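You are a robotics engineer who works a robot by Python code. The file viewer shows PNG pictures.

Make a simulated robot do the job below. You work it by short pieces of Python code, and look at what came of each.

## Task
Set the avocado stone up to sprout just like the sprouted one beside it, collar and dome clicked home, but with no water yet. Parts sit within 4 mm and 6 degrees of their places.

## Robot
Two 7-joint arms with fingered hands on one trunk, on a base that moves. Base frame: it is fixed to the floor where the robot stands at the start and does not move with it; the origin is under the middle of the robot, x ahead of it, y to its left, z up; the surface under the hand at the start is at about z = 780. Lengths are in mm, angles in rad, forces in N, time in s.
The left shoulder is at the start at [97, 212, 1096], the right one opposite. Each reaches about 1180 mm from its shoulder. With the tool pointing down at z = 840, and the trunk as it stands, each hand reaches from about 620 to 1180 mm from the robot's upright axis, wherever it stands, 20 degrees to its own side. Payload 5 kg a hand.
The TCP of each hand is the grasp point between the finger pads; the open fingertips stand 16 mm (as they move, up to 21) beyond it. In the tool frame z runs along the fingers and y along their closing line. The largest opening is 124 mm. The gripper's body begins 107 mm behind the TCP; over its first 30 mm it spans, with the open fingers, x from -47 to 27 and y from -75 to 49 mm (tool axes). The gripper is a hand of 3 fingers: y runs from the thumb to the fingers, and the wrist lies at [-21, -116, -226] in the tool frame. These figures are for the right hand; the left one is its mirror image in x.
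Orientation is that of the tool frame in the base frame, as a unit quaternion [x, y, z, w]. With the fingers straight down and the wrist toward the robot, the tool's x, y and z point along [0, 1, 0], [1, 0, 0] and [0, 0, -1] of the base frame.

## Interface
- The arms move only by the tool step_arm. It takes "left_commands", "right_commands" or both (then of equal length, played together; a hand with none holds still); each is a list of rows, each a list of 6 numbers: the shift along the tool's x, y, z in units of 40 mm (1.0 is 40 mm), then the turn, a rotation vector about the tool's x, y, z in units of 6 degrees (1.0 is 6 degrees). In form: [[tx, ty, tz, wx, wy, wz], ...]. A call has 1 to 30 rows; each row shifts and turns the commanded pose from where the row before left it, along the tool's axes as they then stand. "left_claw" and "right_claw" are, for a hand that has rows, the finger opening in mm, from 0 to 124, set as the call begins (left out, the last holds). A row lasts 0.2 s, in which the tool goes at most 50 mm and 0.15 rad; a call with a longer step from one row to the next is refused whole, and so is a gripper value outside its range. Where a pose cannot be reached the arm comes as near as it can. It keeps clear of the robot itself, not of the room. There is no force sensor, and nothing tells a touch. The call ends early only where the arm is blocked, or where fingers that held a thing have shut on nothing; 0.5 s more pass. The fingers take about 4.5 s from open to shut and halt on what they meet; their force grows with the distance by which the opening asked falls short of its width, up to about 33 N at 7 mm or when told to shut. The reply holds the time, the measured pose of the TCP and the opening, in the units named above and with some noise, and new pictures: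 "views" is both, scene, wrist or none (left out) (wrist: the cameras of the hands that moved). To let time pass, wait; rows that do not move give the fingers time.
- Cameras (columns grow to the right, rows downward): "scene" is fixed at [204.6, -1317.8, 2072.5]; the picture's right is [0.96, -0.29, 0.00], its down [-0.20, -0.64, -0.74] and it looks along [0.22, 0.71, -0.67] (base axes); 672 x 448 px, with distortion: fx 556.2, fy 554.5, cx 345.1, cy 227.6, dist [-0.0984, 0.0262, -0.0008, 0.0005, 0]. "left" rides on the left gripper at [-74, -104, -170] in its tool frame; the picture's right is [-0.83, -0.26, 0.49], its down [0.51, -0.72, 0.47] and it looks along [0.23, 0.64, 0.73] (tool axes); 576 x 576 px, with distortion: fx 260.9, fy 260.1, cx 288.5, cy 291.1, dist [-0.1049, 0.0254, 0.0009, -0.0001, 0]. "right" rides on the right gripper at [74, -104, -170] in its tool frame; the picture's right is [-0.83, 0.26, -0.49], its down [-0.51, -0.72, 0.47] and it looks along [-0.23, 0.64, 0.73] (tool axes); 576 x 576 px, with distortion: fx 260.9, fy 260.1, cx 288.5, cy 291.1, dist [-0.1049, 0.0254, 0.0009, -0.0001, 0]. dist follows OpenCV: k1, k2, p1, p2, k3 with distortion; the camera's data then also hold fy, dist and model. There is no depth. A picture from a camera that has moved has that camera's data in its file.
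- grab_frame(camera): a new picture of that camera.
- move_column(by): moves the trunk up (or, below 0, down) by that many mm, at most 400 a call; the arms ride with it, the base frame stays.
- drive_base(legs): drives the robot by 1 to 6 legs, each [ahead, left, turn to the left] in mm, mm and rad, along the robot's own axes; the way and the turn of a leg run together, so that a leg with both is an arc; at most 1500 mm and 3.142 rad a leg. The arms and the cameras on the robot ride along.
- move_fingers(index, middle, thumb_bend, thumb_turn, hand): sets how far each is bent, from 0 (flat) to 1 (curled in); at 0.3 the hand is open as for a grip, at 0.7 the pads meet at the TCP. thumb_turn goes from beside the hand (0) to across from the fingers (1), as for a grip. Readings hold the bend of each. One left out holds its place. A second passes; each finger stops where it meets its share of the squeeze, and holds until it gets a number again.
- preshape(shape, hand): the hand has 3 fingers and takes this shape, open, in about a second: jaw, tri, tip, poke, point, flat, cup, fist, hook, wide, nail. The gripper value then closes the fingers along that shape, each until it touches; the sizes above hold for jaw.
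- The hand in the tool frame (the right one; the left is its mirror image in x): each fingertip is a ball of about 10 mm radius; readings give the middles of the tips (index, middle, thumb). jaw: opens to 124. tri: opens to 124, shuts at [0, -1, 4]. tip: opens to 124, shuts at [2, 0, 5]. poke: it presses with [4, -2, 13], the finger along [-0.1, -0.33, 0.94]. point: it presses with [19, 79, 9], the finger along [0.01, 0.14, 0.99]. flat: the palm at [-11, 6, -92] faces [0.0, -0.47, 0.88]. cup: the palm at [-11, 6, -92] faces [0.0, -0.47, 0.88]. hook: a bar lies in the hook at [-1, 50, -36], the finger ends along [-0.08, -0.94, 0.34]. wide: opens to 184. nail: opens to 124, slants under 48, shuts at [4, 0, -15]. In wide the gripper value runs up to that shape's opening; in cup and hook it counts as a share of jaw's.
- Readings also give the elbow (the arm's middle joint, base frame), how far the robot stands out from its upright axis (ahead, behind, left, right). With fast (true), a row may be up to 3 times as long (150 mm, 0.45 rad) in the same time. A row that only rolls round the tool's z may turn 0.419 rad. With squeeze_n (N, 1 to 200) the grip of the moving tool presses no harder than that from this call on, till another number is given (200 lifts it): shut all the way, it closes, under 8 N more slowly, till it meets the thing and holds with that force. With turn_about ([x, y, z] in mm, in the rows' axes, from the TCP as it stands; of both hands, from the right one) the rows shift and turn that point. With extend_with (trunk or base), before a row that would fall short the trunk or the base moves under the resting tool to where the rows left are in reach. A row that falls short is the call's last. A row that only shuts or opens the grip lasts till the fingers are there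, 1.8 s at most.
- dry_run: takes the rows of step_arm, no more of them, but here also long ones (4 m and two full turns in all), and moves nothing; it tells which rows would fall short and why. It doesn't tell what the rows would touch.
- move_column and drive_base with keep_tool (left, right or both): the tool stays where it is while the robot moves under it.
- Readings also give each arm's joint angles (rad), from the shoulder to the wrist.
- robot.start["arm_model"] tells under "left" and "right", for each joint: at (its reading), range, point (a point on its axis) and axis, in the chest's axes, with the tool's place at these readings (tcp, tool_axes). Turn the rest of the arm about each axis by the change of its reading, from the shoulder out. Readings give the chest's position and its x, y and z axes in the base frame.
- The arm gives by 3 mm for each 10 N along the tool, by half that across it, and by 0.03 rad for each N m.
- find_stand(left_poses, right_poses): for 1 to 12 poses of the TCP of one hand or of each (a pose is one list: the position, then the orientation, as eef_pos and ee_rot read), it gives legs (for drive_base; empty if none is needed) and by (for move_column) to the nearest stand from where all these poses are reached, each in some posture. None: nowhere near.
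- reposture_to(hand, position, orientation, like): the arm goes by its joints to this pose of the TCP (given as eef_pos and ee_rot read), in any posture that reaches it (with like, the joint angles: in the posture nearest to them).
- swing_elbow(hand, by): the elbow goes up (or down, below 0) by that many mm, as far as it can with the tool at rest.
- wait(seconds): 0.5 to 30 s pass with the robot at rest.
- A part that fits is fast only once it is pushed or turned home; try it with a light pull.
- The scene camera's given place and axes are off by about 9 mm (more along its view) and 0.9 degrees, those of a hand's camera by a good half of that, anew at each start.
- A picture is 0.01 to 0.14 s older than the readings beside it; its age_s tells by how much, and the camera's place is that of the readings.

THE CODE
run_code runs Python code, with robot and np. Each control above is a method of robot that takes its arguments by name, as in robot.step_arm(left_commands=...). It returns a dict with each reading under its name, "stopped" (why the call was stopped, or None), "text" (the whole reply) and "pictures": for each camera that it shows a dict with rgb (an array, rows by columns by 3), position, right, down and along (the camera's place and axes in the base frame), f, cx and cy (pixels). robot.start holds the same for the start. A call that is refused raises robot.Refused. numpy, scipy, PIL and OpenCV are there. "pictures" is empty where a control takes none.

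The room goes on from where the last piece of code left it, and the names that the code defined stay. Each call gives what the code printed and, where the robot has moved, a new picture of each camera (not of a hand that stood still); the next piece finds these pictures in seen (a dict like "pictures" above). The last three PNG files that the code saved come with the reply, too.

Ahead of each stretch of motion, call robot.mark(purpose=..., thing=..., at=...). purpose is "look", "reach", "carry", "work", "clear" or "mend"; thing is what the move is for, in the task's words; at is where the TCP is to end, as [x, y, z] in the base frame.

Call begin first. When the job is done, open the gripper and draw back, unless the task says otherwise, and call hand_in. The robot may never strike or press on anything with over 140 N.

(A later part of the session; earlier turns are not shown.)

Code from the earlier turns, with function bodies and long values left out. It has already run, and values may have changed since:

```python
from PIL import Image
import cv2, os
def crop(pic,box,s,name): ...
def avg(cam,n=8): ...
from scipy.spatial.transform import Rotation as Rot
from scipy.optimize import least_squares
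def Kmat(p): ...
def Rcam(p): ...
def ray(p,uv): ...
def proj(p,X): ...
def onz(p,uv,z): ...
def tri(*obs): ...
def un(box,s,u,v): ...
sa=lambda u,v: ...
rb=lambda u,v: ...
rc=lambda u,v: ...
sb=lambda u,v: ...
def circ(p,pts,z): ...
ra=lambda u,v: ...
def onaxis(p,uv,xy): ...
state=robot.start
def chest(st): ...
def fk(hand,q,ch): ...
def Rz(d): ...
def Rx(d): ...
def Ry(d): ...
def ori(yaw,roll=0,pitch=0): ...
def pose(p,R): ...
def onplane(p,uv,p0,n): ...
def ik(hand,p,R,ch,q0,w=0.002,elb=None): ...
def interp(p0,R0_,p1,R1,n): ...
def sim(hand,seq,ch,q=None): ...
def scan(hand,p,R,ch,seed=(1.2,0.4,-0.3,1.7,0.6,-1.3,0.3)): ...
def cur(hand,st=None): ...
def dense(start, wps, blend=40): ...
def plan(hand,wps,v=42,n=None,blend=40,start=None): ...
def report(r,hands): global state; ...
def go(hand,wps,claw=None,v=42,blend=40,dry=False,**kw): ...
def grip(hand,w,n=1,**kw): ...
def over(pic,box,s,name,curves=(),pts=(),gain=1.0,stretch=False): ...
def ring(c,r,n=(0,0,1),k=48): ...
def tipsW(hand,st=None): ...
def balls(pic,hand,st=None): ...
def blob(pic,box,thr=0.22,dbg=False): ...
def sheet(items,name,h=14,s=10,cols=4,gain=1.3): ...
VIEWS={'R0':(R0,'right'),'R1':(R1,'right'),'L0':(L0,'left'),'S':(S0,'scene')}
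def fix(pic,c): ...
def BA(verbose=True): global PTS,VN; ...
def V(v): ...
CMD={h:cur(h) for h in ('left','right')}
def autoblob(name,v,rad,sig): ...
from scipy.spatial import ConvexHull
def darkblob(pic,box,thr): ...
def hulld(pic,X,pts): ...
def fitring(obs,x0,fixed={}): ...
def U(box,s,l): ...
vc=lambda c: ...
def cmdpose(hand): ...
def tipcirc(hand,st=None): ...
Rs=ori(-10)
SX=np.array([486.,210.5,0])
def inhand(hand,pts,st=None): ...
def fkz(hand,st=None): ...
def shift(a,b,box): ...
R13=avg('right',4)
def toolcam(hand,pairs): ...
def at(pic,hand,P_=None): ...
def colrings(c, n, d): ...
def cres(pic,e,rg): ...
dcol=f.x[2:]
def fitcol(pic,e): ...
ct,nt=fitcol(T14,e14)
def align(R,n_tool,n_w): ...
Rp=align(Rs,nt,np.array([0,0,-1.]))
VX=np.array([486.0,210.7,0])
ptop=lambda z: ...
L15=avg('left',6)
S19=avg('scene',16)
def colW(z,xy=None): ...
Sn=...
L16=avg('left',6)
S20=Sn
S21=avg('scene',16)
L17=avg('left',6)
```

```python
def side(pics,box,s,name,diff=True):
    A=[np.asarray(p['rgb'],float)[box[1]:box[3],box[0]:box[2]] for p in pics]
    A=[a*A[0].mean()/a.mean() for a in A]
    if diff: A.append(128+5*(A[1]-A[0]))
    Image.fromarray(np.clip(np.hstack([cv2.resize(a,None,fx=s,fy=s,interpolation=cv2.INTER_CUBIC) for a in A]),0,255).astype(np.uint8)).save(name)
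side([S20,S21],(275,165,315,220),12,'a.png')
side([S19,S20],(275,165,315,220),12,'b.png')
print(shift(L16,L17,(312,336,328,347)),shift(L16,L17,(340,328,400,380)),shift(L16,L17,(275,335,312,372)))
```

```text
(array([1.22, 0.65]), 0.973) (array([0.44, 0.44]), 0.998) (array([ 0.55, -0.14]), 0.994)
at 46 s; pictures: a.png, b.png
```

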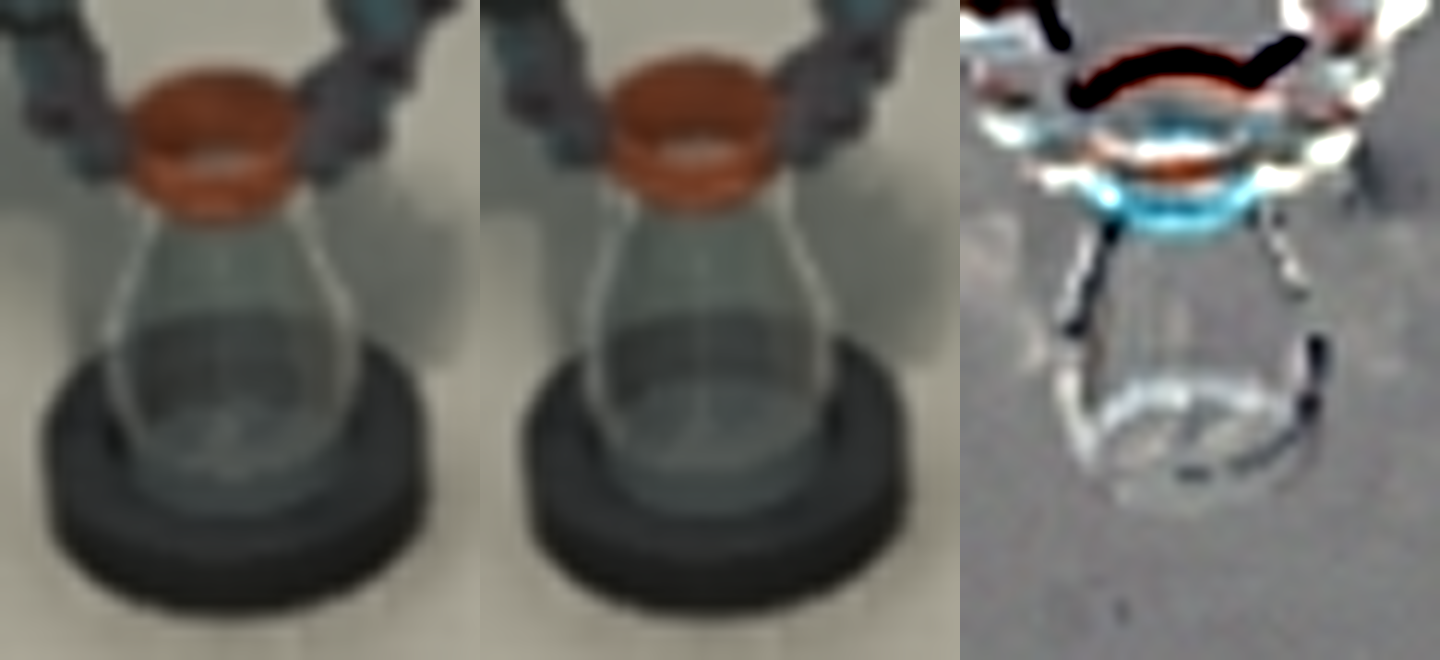

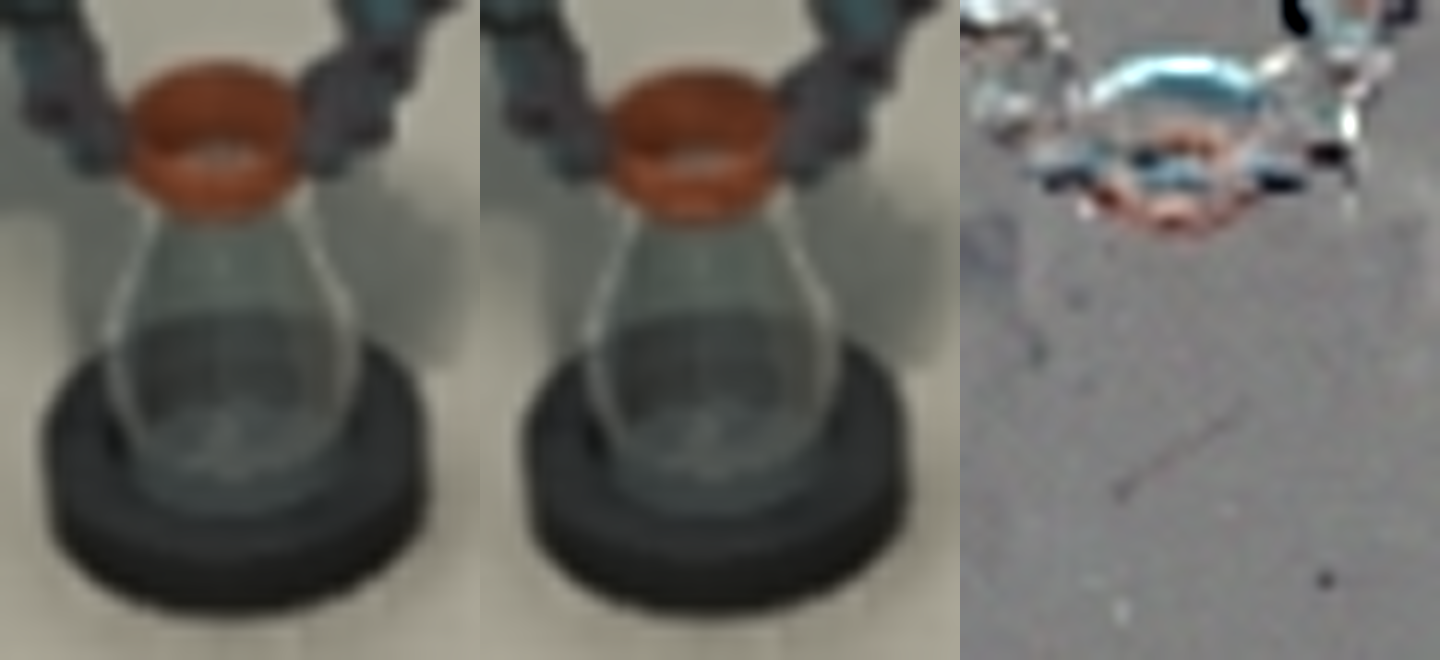

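```python
r=go('left',[(ptop(919.5),Rp)],v=8)
robot.mark(purpose='clear',thing='collar',at=list(ptop(962)))
r=grip('left',72)
r=go('left',[(ptop(962),Rp)],v=25)
L18=avg('left',8); st22=state; P18=CMD['left']; S22=avg('scene',16)
over(at(L18,'left',P18),(250,300,420,460),6,'a.png',colW(921.5)+[ring(SX+[0,0,805],57.5)],gain=1.5)
def egg(a,ns=25,na=28):
    s=np.linspace(0,np.pi,ns); z=-a[0]/2*np.cos(s); rr=a[1]*np.sin(s)*(1+a[2]*np.cos(s)+a[3]*np.cos(2*s)+a[4]*np.cos(3*s))
    t=np.linspace(0,2*np.pi,na,endpoint=False)
    return np.stack([np.outer(rr,np.cos(t)),np.outer(rr,np.sin(t)),np.outer(z,np.ones(na))],-1).reshape(-1,3)
def frame(n):
    n=np.array(n,float);n/=np.linalg.norm(n);a=np.cross(n,[1,0.01,0.02]);a/=np.linalg.norm(a);return np.stack([a,np.cross(n,a),n],1)
def stonecont(pic,X,rad=36):
    uv=proj(pic,ring(X,rad,X-pic['position'])); box=(int(uv[:,0].min()),int(uv[:,1].min()),int(uv[:,0].max())+2,int(uv[:,1].max())+2)
    a=np.asarray(pic['rgb'],float)[box[1]:box[3],box[0]:box[2]]; a=cv2.resize(a,None,fx=4,fy=4,interpolation=cv2.INTER_CUBIC)
    f=(a[...,0]-a[...,1])/(a[...,0]+a[...,1]+10)
    cs,_=cv2.findContours((f>0.03).astype(np.uint8),cv2.RETR_EXTERNAL,cv2.CHAIN_APPROX_NONE); c=max(cs,key=cv2.contourArea)[:,0,:]
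    return (c[::max(1,len(c)//50)]+0.5)/4-0.5+box[:2]
SV={v:fix(*VIEWS[v]) for v in ('R0','R1','R2','R5','R6','L3','L4','L10','L11')}; SV['R13']=fix(R13,'right')
SCt={v:stonecont(p,PTS['stone']) for v,p in SV.items()}
def ax(az,el): return np.array([np.cos(az)*np.cos(el),np.sin(az)*np.cos(el),np.sin(el)])
def fr(x):
    X=x[:3]+egg(x[5:10])@frame(ax(x[3],x[4])).T; o=x[10:].reshape(-1,2)
    return np.concatenate([hulld(SV[v],X,SCt[v]+o[i]) for i,v in enumerate(SV)]+[o.ravel()*0.7])
f=least_squares(fr,[578,-459,803,1.8,0,52,20,.15,0,0]+[0]*(2*len(SV)),x_scale='jac',loss='soft_l1',max_nfev=25)
xs=f.x; print(xs[:3].round(1),np.degrees(xs[3:5]).round(1),xs[5:10].round(3),f.fun.std(),xs[10:].round(1))
EG=xs[5:10]
def outline(pic,X): return X[ConvexHull(proj(pic,X)).vertices]
def eggsheet(views,c,n,name,rad=40,W=400,gain=1.4,extra=()):
    X=c+egg(EG)@frame(n).T; im=Image.new('RGB',(W*min(3,len(views)),W*((len(views)+2)//3)))
    for i,p in enumerate(views):
        uv=proj(p,ring(c,rad,c-p['position'])); m=uv.mean(0); h=int(np.ptp(uv,axis=0).max()/2); x0=max(0,int(m[0])-h); y0=max(0,int(m[1])-h)
        over(p,(x0,y0,x0+2*h,y0+2*h),W/(2*h),'t.png',[outline(p,X)]+list(extra),[c-n*EG[0]/2,c+n*EG[0]/2],gain=gain); im.paste(Image.open('t.png'),((i%3)*W,(i//3)*W))
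    os.remove('t.png'); im.save(name)
eggsheet([SV[v] for v in ('R0','R2','R5','R13','L3','L4','L10','L11')]+[fix(S22,'scene')],xs[:3],ax(*xs[3:5]),'b.png')
```

```text
t 47.5 stopped None chest [-103.9, -194.4, 1271.3]
left [485.5 203.4 926.2] err [0.6 0.6 4.4] rot err deg [ 0.17 -0.11  0.  ] w 38.9 tips [[-8.1, 27.8, 5.2], [14.3, 30.3, 5.5], [-1.3, -34.3, 4.3]] elbow [-0.6, 435.4, 1049.6] q [0.925, 1.04, -0.494, 2.075, 0.827, -1.285, 0.396]
t 49.1 stopped None chest [-103.4, -194.3, 1271.2]
left [486.1 202.2 923.8] err [ 1.2 -0.6  2. ] rot err deg [ 0.1  -0.02  0.01] w 71.2 tips [[-7.9, 45.0, 5.3], [14.9, 46.2, 5.0], [0.1, -48.1, 3.6]] elbow [-0.6, 435.4, 1049.6] q [0.925, 1.04, -0.494, 2.073, 0.826, -1.285, 0.396]
t 50.4 stopped None chest [-103.4, -194.3, 1271.2]
left [486.1 202.4 965. ] err [ 1.2 -0.4  0.7] rot err deg [ 0.1  -0.02  0.01] w 71.8 tips [[-7.9, 45.0, 5.3], [14.9, 46.2, 5.0], [-0.1, -47.3, 2.6]] elbow [11.3, 439.4, 1064.7] q [0.984, 1.047, -0.473, 2.093, 0.88, -1.353, 0.393]
[ 579.3 -457.8  801. ] [ 95.2 -16.9] [ 5.0963e+01  1.9282e+01  2.3500e-01 -2.1000e-02 -3.0000e-03] 0.3534663714785235 [ 0.2 -0.8  0.2  0.  -0.1 -2.2  0.5  0.2 -0.4  0.1  1.4 -0.3  0.2 -0.3
 -0.2 -0.3  1.4 -0.  -0.2  0. ]
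at 50 s; pictures: scene, left, a.png, b.png
```

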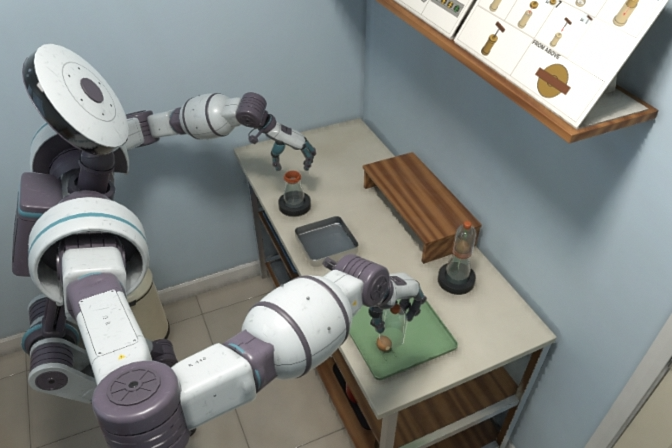

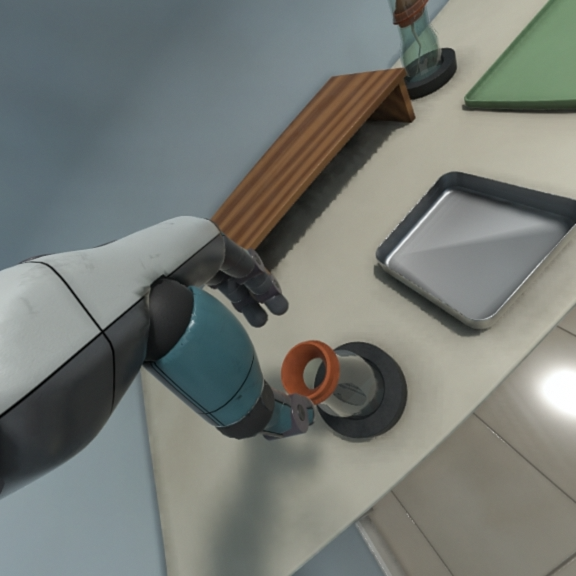

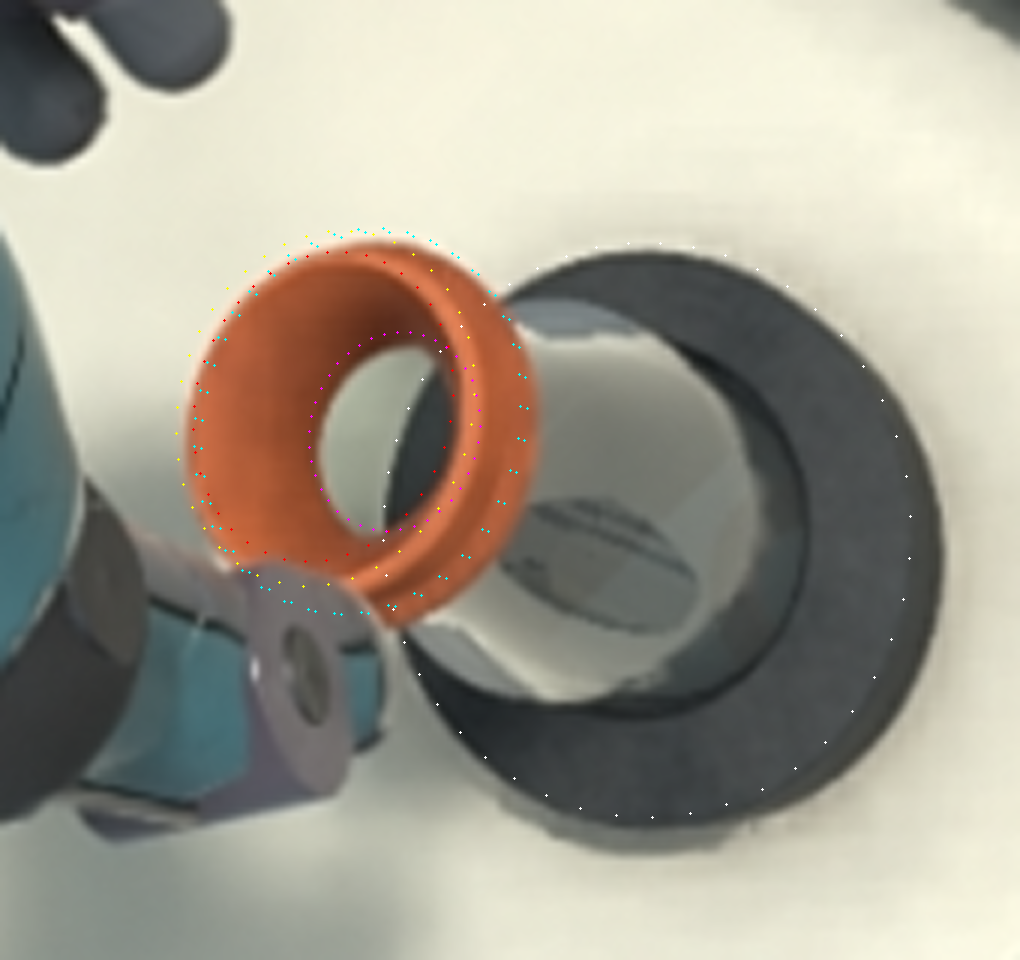

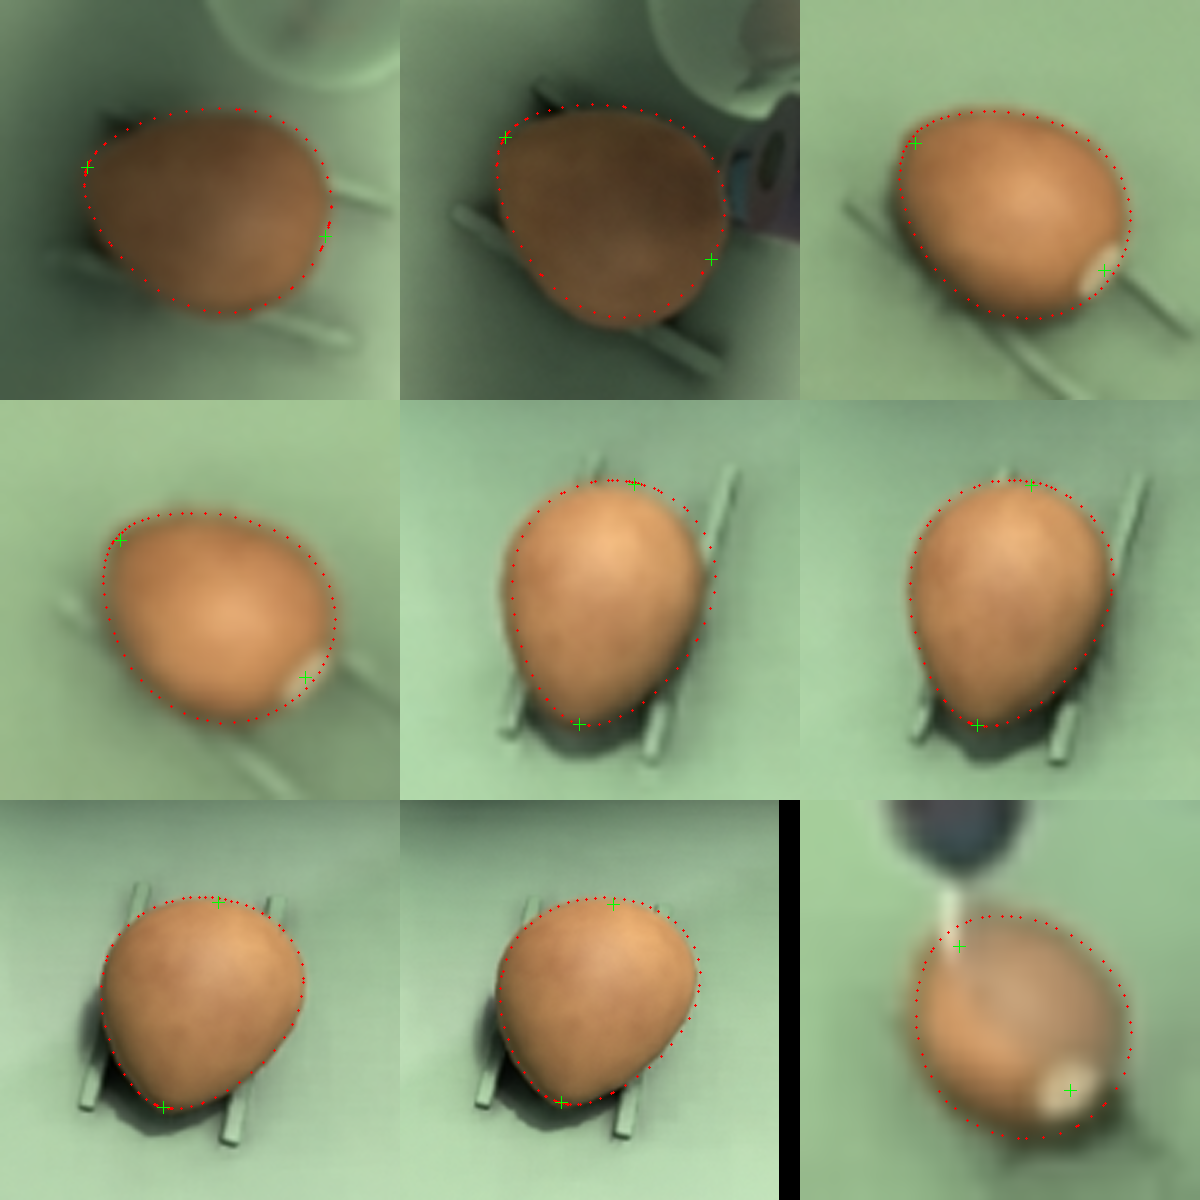

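```python
mc=np.array([*PTS['mknob'][:2],0])
eggsheet([V('L1'),V('R2'),V('R1'),V('R5'),V('L2'),V('R0')],mc+[0,0,930],np.array([0,0,1.]),'a.png',rad=45,extra=colW(922,mc)[1:3])
s=np.linspace(0,np.pi,19); a=EG
print(np.c_[-a[0]/2*np.cos(s),a[1]*np.sin(s)*(1+a[2]*np.cos(s)+a[3]*np.cos(2*s)+a[4]*np.cos(3*s))].round(1))
```

```text
[[-25.5   0. ]
 [-25.1   4.1]
 [-23.9   7.9]
 [-22.1  11.5]
 [-19.5  14.6]
 [-16.4  17.1]
 [-12.7  18.9]
 [ -8.7  19.9]
 [ -4.4  20.2]
 [ -0.   19.7]
 [  4.4  18.6]
 [  8.7  16.9]
 [ 12.7  14.9]
 [ 16.4  12.6]
 [ 19.5  10.1]
 [ 22.1   7.6]
 [ 23.9   5. ]
 [ 25.1   2.5]
 [ 25.5   0. ]]
at 50 s; pictures: a.png
```

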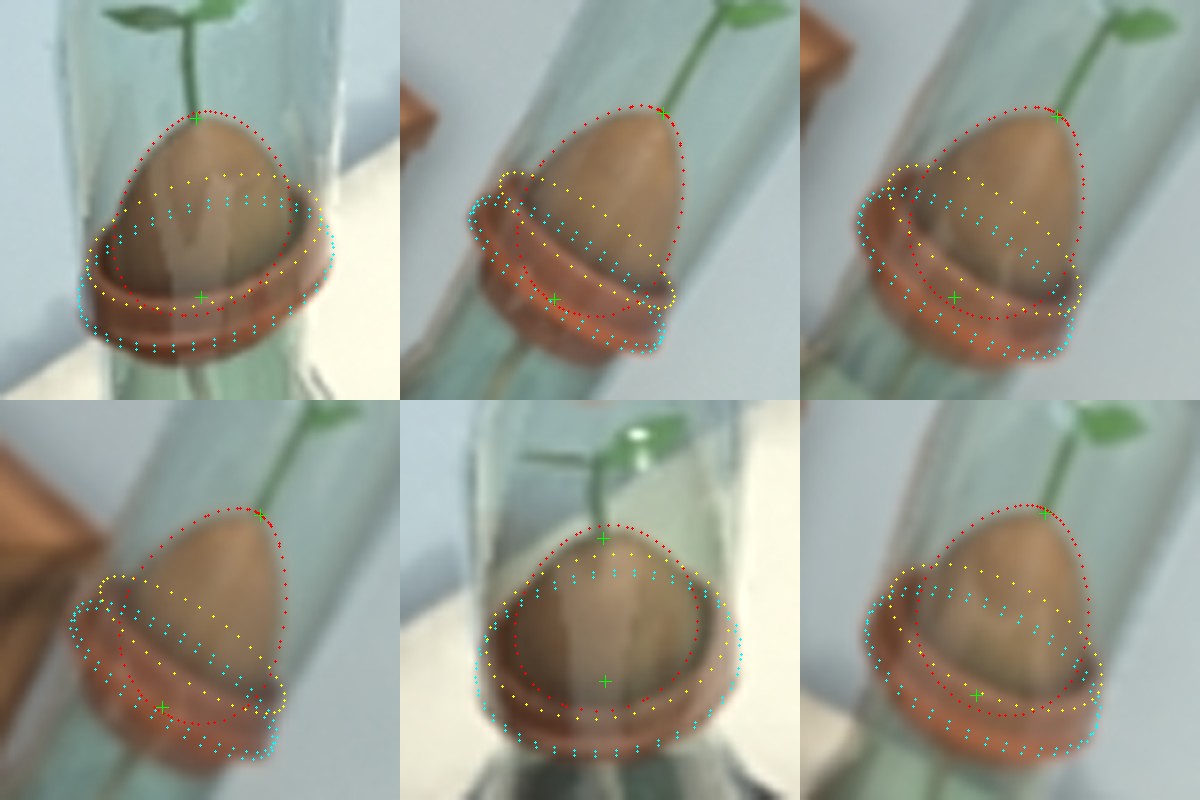

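```python
SC0=xs[:3].copy(); SN0=ax(*xs[3:5])
robot.mark(purpose='reach',thing='avocado stone',at=list(SC0+2.5*SN0))
r=robot.preshape(shape='tip',hand='left'); report(r,['left']); print(r['left_bend'])
L19=avg('left',3); S23=avg('scene',4)
over(fix(S23,'scene'),(250,110,340,225),9,'a.png',balls(S23,'left'),gain=1.2)
over(fix(L19,'left'),(120,180,420,480),3,'b.png',balls(L19,'left'),gain=1.3)
for rho in (40,50):
    sim('left',[('pre',SC0+[0,50,70],ori(5,-rho)),('pick',SC0,ori(5,-rho)),('up',SC0+[0,30,120],ori(5,-rho)),('place',(486,211,931),ori(-55,107-rho))],chest(state),state['left_joint angles'])
```

```text
t 51.3 stopped None chest [-103.5, -194.3, 1271.2]
left [486.1 202.2 964.7] err [ 1.2 -0.6  0.4] rot err deg [ 0.1  -0.02  0.01] w 111.6 tips [[-0.4, 69.9, 3.6], [13.0, -4.1, -49.2], [0.7, -72.2, 2.0]] elbow [11.3, 439.4, 1064.7] q [0.984, 1.047, -0.475, 2.093, 0.88, -1.351, 0.393]
[0.31, 0.9, 0.33, 0.97]
left pre err 0.0 elbow [156.  29. 862.] q [ 0.97  0.02 -0.79  1.7   0.26 -1.14  1.14] margin 0.42 j2
left pick err 0.0 elbow [142.  -7. 853.] q [ 0.93 -0.05 -0.84  1.54  0.17 -0.99  1.15] margin 0.35 j2
left up err 0.0 elbow [178.   7. 877.] q [ 1.02 -0.03 -0.78  1.72  0.25 -1.23  1.15] margin 0.37 j2
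left place err 0.0 elbow [ -61.  481. 1146.] q [ 0.98  1.32 -1.02  2.26 -0.22 -0.72  0.21] margin 0.26 j4
left pre err 0.0 elbow [125.  28. 843.] q [ 0.89  0.02 -0.72  1.7   0.34 -0.98  1.1 ] margin 0.42 j2
left pick err 0.0 elbow [112.  -9. 836.] q [ 0.85 -0.05 -0.76  1.53  0.26 -0.83  1.1 ] margin 0.35 j2
left up err 0.0 elbow [145.   6. 855.] q [ 0.93 -0.03 -0.71  1.73  0.31 -1.07  1.13] margin 0.37 j2
left place err 0.0 elbow [ -63.  482. 1147.] q [ 0.94  1.32 -0.88  2.24  0.15 -0.69  0.02] margin 0.27 j4
at 52 s; pictures: scene, left, a.png, b.png
```

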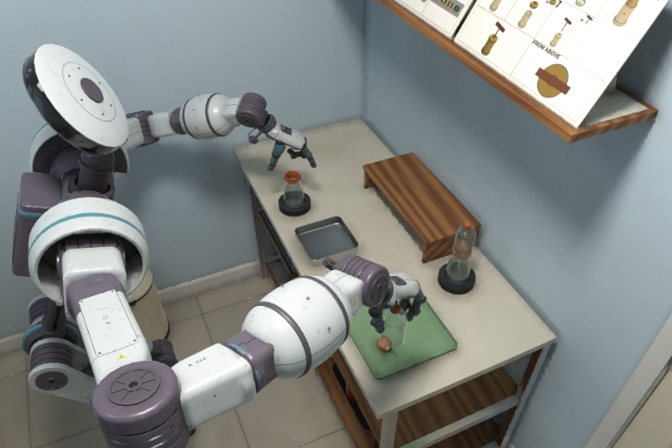

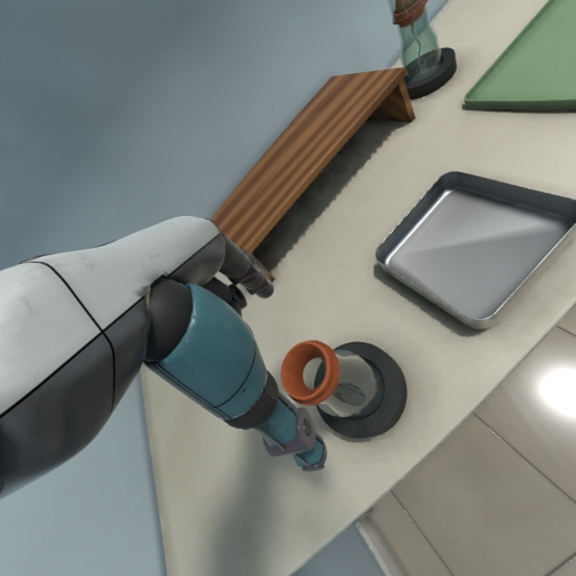

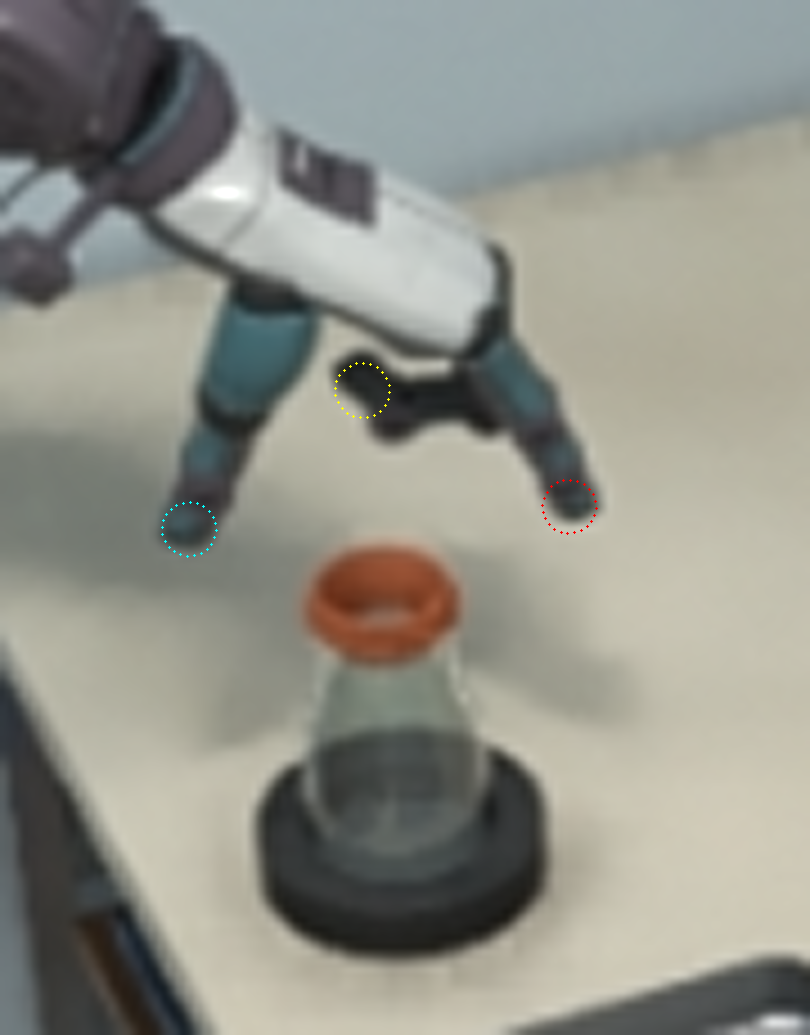

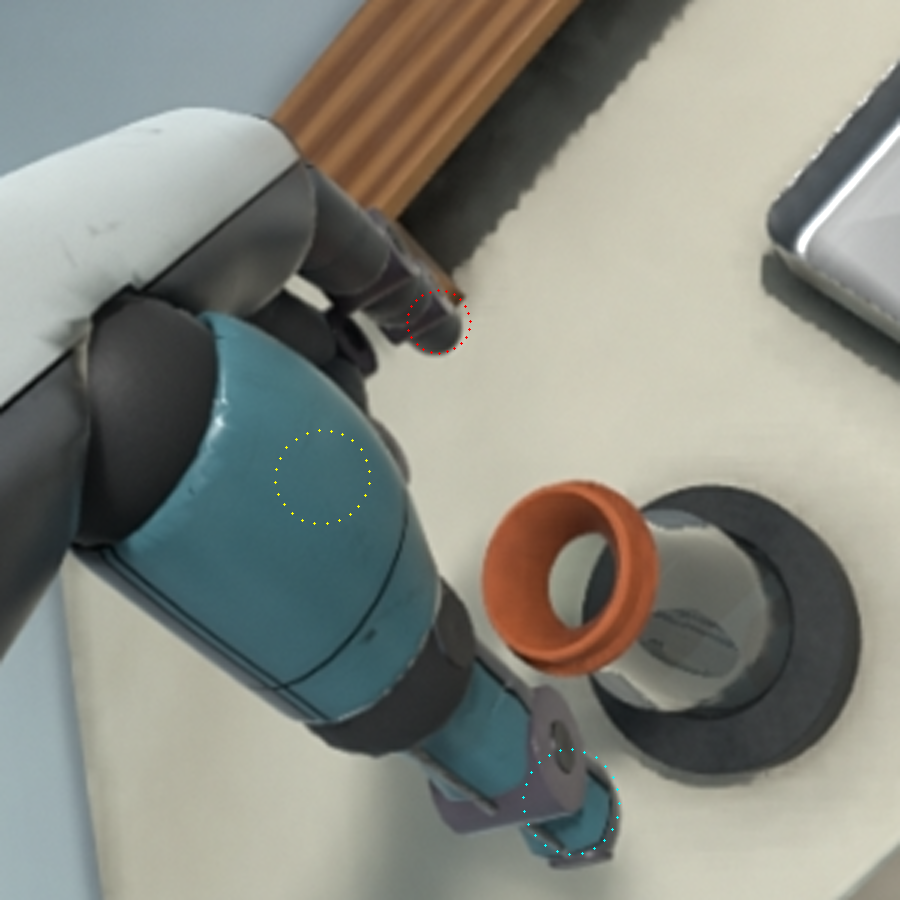

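```python
Rk=ori(np.degrees(xs[3])-90,-40); pin=np.array([-0.5,-0.8,3.8])
G=SC0+2.3*SN0; tk=G-Rk@pin
p0=CMD['left'][0]
r=go('left',[(p0+[35,-190,10],ori(-8,-12)),(tk-Rk[:,2]*105,Rk),(tk-Rk[:,2]*38,Rk)],claw=60,blend=60)
L20=avg('left',8); st24=state; P20=CMD['left']; R24=avg('right',6)
eggsheet([at(L20,'left',cur('left')),at(L20,'left',P20),fix(R24,'right')],SC0,SN0,'a.png',rad=70,extra=balls(L20,'left'))
```

```text
t 57.5 stopped None chest [-103.4, -194.4, 1271.2]
left [ 575.6 -428.5  833.4] err [-1.8 -0.1  1.3] rot err deg [ 0.03 -0.09 -0.  ] w 60.2 tips [[0.0, 39.6, 4.7], [13.2, -4.1, -55.7], [0.4, -41.9, 4.0]] elbow [160.4, 35.1, 865.5] q [0.99, 0.037, -0.883, 1.628, 0.236, -1.052, 1.225]
at 58 s; pictures: scene, left, a.png
```

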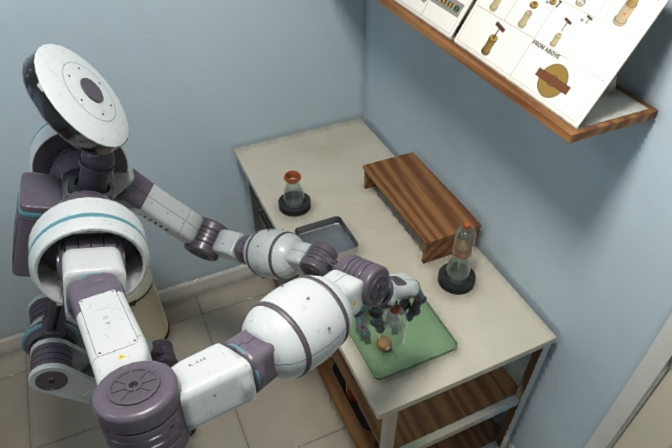

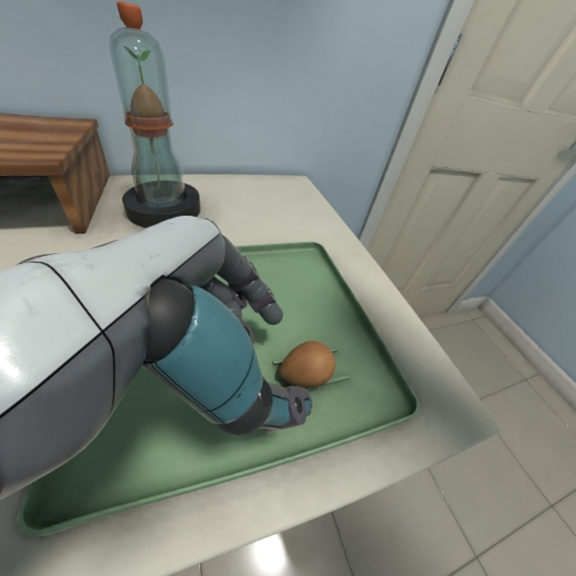

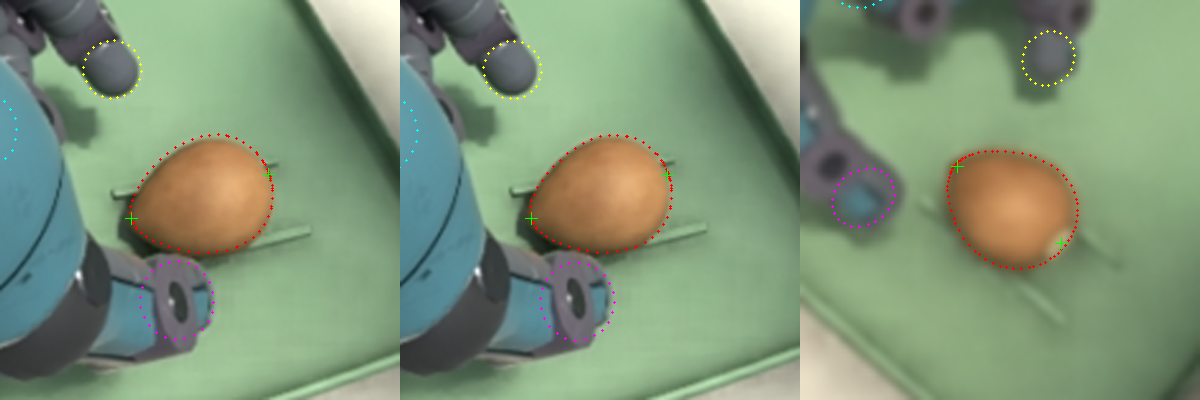

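```python
r=go('left',[(tk+[0.5,0,-0.5],Rk)],v=15)
L21=avg('left',6); st25=state; R25=avg('right',6)
r=grip('left',0,squeeze_n=14)
L22=avg('left',8); st26=state; R26=avg('right',6)
eggsheet([at(L21,'left',cur('left',st25)),at(L22,'left',cur('left')),fix(R26,'right')],SC0,SN0,'a.png',rad=55,W=480,extra=balls(L22,'left'))
```

```text
t 58.8 stopped None chest [-103.6, -193.5, 1271.4]
left [ 582.5 -452.   803.9] err [2.4 0.7 1.4] rot err deg [ 0.   -0.06  0.08] w 60.2 tips [[0.0, 39.6, 4.7], [13.2, -4.1, -55.7], [0.4, -41.9, 4.0]] elbow [162.5, 18.1, 863.2] q [0.983, 0.0, -0.909, 1.545, 0.199, -0.99, 1.241]
t 60.9 stopped None chest [-103.8, -193.6, 1271.4]
left [ 579.8 -452.6  803. ] err [-0.3  0.1  0.5] rot err deg [ 0.   -0.06  0.08] w 34.6 tips [[-1.3, 25.2, 5.2], [12.7, -4.1, -64.1], [-0.1, -26.7, 3.0]] elbow [157.9, 16.1, 865.3] q [0.983, -0.002, -0.909, 1.543, 0.195, -0.988, 1.243]
at 61 s; pictures: scene, left, a.png
```

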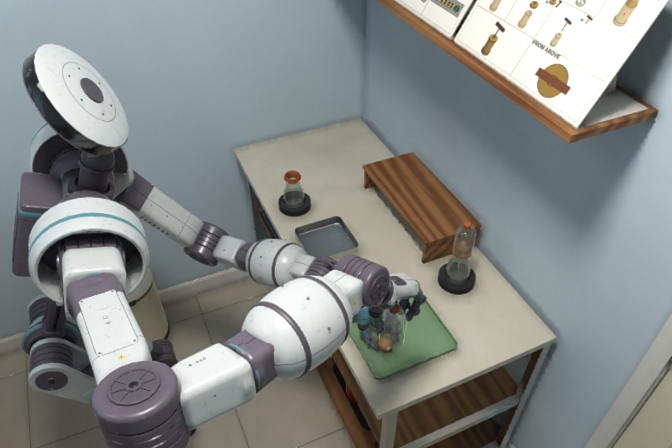

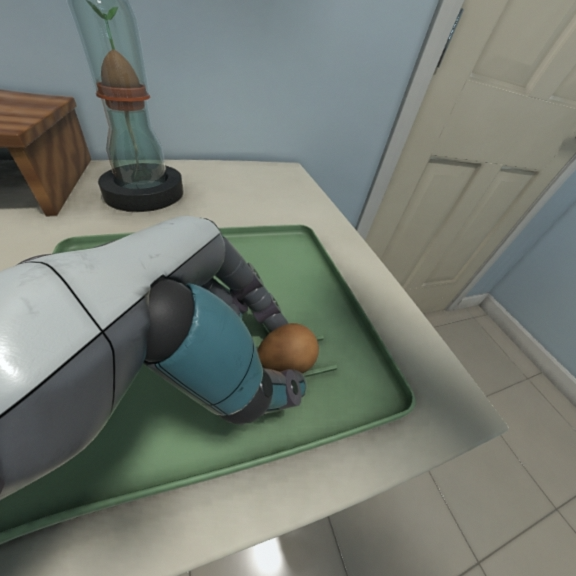

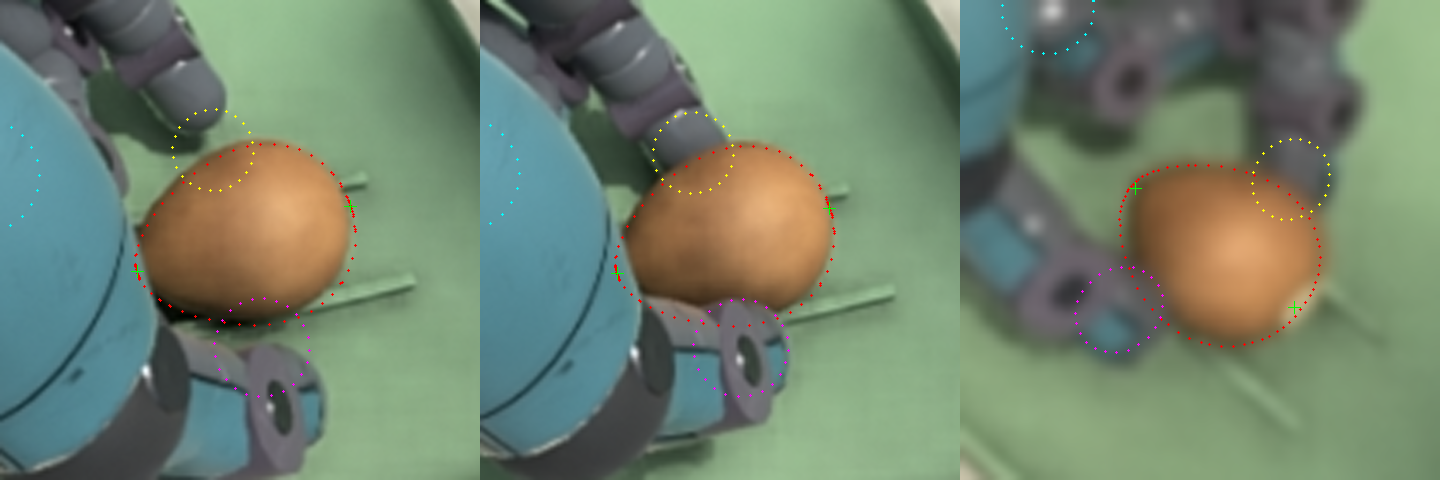

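```python
robot.mark(purpose='carry',thing='avocado stone',at=[484,209,932])
pk,Rk_=cur('left'); sc_t=Rk.T@(SC0-CMD['left'][0]); sn_t=Rk.T@SN0; print(sc_t,sn_t)
r=go('left',[(tk+[0,3,30],Rk),(tk+[0,25,95],ori(0,-25))],v=25,blend=20)
L23=avg('left',8); st27=state; R27=avg('right',8)
pp,RR=cur('left')
eggsheet([at(L23,'left',cur('left')),fix(R27,'right')],pp+RR@sc_t,RR@sn_t,'a.png',rad=50,W=600)
```

```text
[-2.90152174 -1.29793636  4.29181806] [ 9.19517982e-01  1.34519747e-16 -3.93047937e-01]
t 62.7 stopped None chest [-103.6, -193.7, 1271.1]
left [ 579.8 -428.2  900.4] err [ 0.2 -0.5  2.4] rot err deg [ 0.17 -0.05 -0.24] w 33.0 tips [[-0.7, 24.8, 4.4], [13.2, -2.9, -70.9], [-0.1, -26.7, 3.0]] elbow [231.2, 22.8, 920.5] q [1.176, -0.003, -0.935, 1.641, 0.297, -1.358, 1.114]
at 63 s; pictures: scene, left, a.png
```

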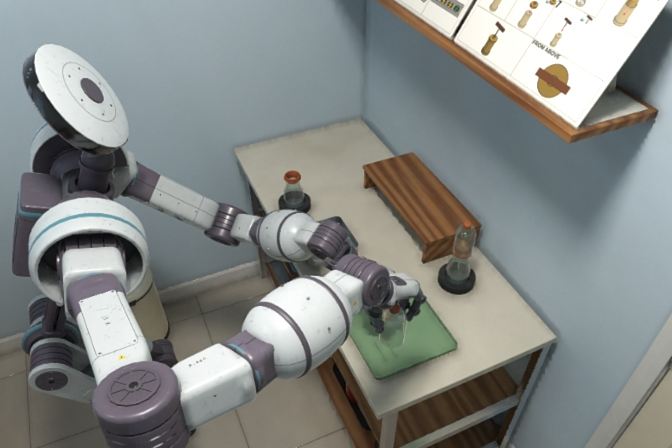

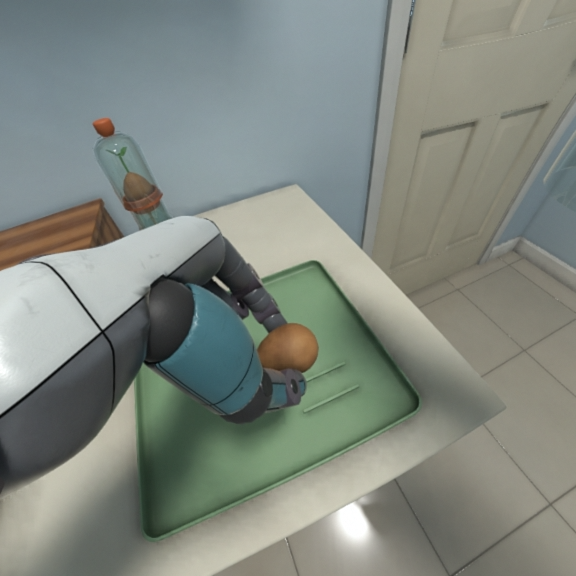

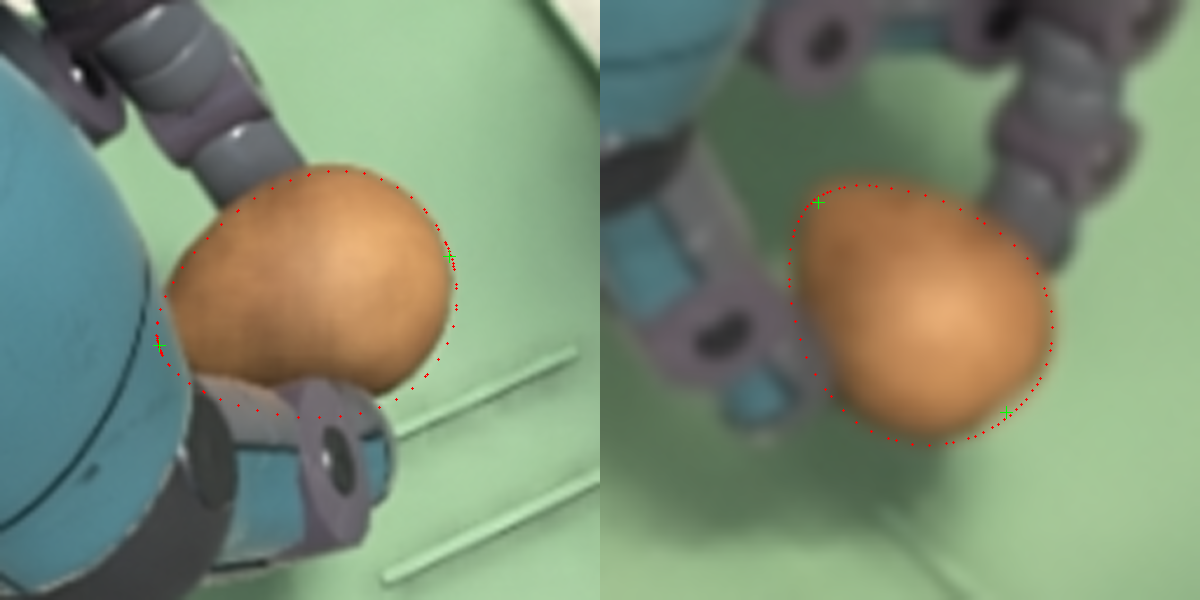

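```python
p,R,n,sd=cmdpose('right'); print(p.round(1),cur('right')[0],np.degrees(Rot.from_matrix(R@ori(20.8).T).as_rotvec()).round(2),n,sd); CMD['right']=(p,R)
sc_t=np.array([-2.9,-0.3,4.0])
Rq=align(ori(-60,67),sn_t,np.array([0,0,1.])); VX=np.array([485.6,210.3,0])
pst=lambda z:VX+[0,0,z]-Rq@sc_t
wl=[(pst(975)+[8,-60,0],Rq),(pst(975),Rq),(pst(955),Rq)]
rl,el=plan('left',wl,v=40,blend=30)
sim('left',[('a',*wl[0]),('b',*wl[2])],chest(state),state['left_joint angles'])
print(len(rl),robot.dry_run(left_commands=rl)['text'])
wr=[(np.array([520,0,1010.]),ori(45))]
rr,er=plan('right',wr,v=40)
print(len(rr),robot.dry_run(right_commands=rr)['text'])
sim('right',[('a',*wr[0]),('b',(486,211,1040),ori(50)),('c',(486,211,970),ori(50))],chest(state),state['right_joint angles'])
N=max(len(rl),len(rr)+5); rl2=rl+[[0]*6]*(N-len(rl)); rr2=[[0]*6]*(N-len(rr))+rr
print(N,robot.dry_run(left_commands=rl2,right_commands=rr2)['text'])
print(scan('right',*wr[0],chest(state)));print(scan('right',(486,211,975),ori(50),chest(state)))
```

```text
[ 538.  -587.8 1082.9] [ 536.9 -588.7 1083.6] [-0.12 -0.09 -0.12] 42 0.40123876337846565
left a err 0.0 elbow [ -24.  480. 1160.] q [ 1.26  1.29 -1.22  2.34 -0.08 -0.77  0.11] margin 0.18 j4
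left b err 0.0 elbow [ -66.  491. 1189.] q [ 1.2   1.4  -1.21  2.28 -0.19 -0.61  0.23] margin 0.24 j4
20 every row is in reach
left fingertips at the last pose, as now bent (base frame): [[500.0, 189.0, 958.0], [430.0, 181.0, 1001.0], [472.0, 234.0, 960.0]]
17 right hand would fall short: row 8, 9, 10, 11, 12, 13, 14, 15, 16, 17 (row 8: the arm would meet the other arm; short by 40.0 mm and 0.035 rad; another posture of the arm reaches the last pose; with extend_with the robot looks for a place from which the rows are in reach)
right fingertips at the last pose, as now bent (base frame): [[538.0, 30.0, 1005.0], [555.0, 14.0, 1005.0], [493.0, -27.0, 1007.0]]
right a err 44.7 elbow [ 377. -589. 1252.] q [-1.15  2.57  1.52  1.97  1.04 -0.97  0.87] margin 0.00 j1
right b err 212.9 elbow [ 377. -589. 1252.] q [-1.15  2.57  1.51  2.04  0.95 -0.71  0.96] margin 0.00 j1
right c err 219.4 elbow [ 377. -590. 1248.] q [-1.15  2.57  1.41  2.03  0.86 -0.64  1.03] margin 0.00 j1
22 right hand would fall short: row 20, 21, 22 (row 20: joint 1, 2 at its end (1 is at the shoulder); short by 21.0 mm and 0.017 rad; another posture of the arm reaches the last pose; with extend_with the robot looks for a place from which the rows are in reach)
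left fingertips at the last pose, as now bent (base frame): [[500.0, 189.0, 958.0], [430.0, 181.0, 1001.0], [472.0, 234.0, 960.0]]
right fingertips at the last pose, as now bent (base frame): [[538.0, 30.0, 1005.0], [555.0, 14.0, 1005.0], [493.0, -27.0, 1007.0]]
   [ 205. -244.  899.] q[ 1.  -0.3 -0.4  1.9  0.2 -1.9 -0.2] m0.13 j6
   [ 316. -425.  971.] q[ 1.3  0.2 -0.8  1.9  0.6 -1.7  0.4] m0.34 j6
   [ 365. -499. 1071.] q[ 1.5  0.4 -1.1  1.9  0.8 -1.4  0.6] m0.56 j6
   [ 389. -531. 1171.] q[ 1.8  0.4 -1.4  1.9  1.  -1.2  0.8] m0.63 j4
   [ 397. -535. 1271.] q[ 2.   0.5 -1.7  1.9  1.1 -1.   0.9] m0.63 j4
   [ 281. -241.  971.] q[ 1.3 -0.2 -0.8  1.5  0.4 -1.6  0.3] m0.19 j2
   [ 366. -311. 1071.] q[ 1.6 -0.  -1.2  1.5  0.7 -1.4  0.6] m0.37 j2
   [ 401. -333. 1171.] q[ 1.8  0.  -1.5  1.5  0.9 -1.2  0.8] m0.43 j2
   [ 410. -328. 1271.] q[ 2.   0.  -1.7  1.5  1.1 -1.   0.9] m0.42 j2
at 63 s; pictures: scene
```

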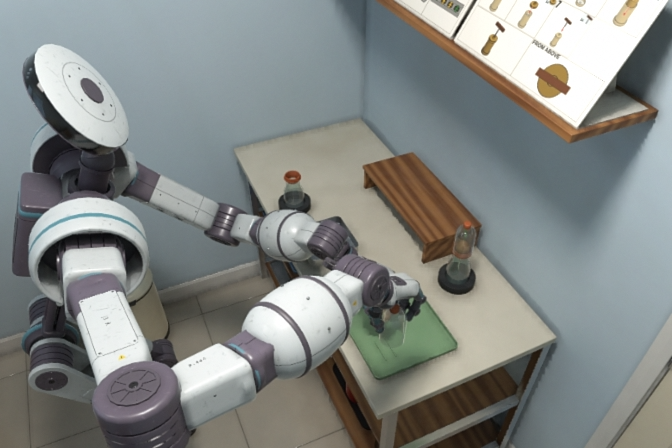

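```python
r=go('left',wl,v=40,blend=30)
L24=avg('left',8); st28=state; S28=avg('scene',12)
pp,RR=cur('left')
eggsheet([at(L24,'left',cur('left')),fix(S28,'scene')],pp+RR@sc_t,RR@sn_t,'a.png',rad=60,W=600,extra=colW(921.5)[1:3])
q0=np.array(state['right_joint angles'])
for ez in (1000,1080,1160):
    q1=ik('right',*wr[0],chest(state),np.array([1.5,.4,-1.1,1.9,.8,-1.4,.6]),elb=ez)[0]; print(q1.round(2))
    for t in np.linspace(0,1,6):
        p,R,pts=fk('right',q0+(q1-q0)*t,chest(state)); print('  ',p.round(0),'tilt',np.degrees(np.arccos(-R[2,2])).round(0),pts[3].round(0))
```

```text
t 67.2 stopped None chest [-103.6, -193.6, 1271.6]
left [483.2 209.9 960.1] err [-0.4  1.1  0.9] rot err deg [ 0.15  0.21 -0.01] w 33.0 tips [[-0.7, 24.8, 4.4], [13.2, -2.9, -70.9], [-0.1, -26.7, 3.0]] elbow [-69.9, 492.7, 1189.0] q [1.176, 1.403, -1.18, 2.278, -0.164, -0.611, 0.209]
[ 1.37  0.25 -0.86  1.88  0.71 -1.6   0.44]
code43:10: RuntimeWarning: invalid value encountered in arccos
  p,R,pts=fk('right',q0+(q1-q0)*t,chest(state)); print('  ',p.round(0),'tilt',np.degrees(np.arccos(-R[2,2])).round(0),pts[3].round(0))
   [ 538. -588. 1085.] tilt nan [  50. -855. 1373.]
   [ 519. -625.  998.] tilt 6.0 [  18. -874. 1229.]
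   [ 526. -550.  914.] tilt 12.0 [  52. -834. 1089.]
   [ 550. -391.  881.] tilt 15.0 [ 137. -741.  990.]
   [ 558. -193.  919.] tilt 12.0 [ 245. -608.  959.]
   [ 520.   -0. 1010.] tilt nan [ 334. -453. 1000.]
[ 1.56  0.37 -1.1   1.88  0.86 -1.43  0.61]
   [ 538. -588. 1085.] tilt nan [  50. -855. 1373.]
   [ 521. -619. 1005.] tilt 8.0 [  20. -874. 1241.]
   [ 532. -535.  929.] tilt 15.0 [  60. -841. 1113.]
   [ 557. -371.  905.] tilt 19.0 [ 155. -760. 1030.]
   [ 559. -177.  942.] tilt 14.0 [ 272. -642. 1019.]
   [ 520.   -0. 1010.] tilt nan [ 368. -503. 1080.]
[ 1.76  0.44 -1.34  1.88  0.96 -1.27  0.74]
   [ 538. -588. 1085.] tilt nan [  50. -855. 1373.]
   [ 524. -613. 1010.] tilt 9.0 [  20. -874. 1247.]
   [ 540. -517.  941.] tilt 19.0 [  67. -843. 1127.]
   [ 563. -344.  926.] tilt 22.0 [ 172. -767. 1060.]
   [ 557. -154.  962.] tilt 16.0 [ 295. -657. 1072.]
   [ 520.   -0. 1010.] tilt nan [ 387. -528. 1160.]
at 67 s; pictures: scene, left, a.png
```

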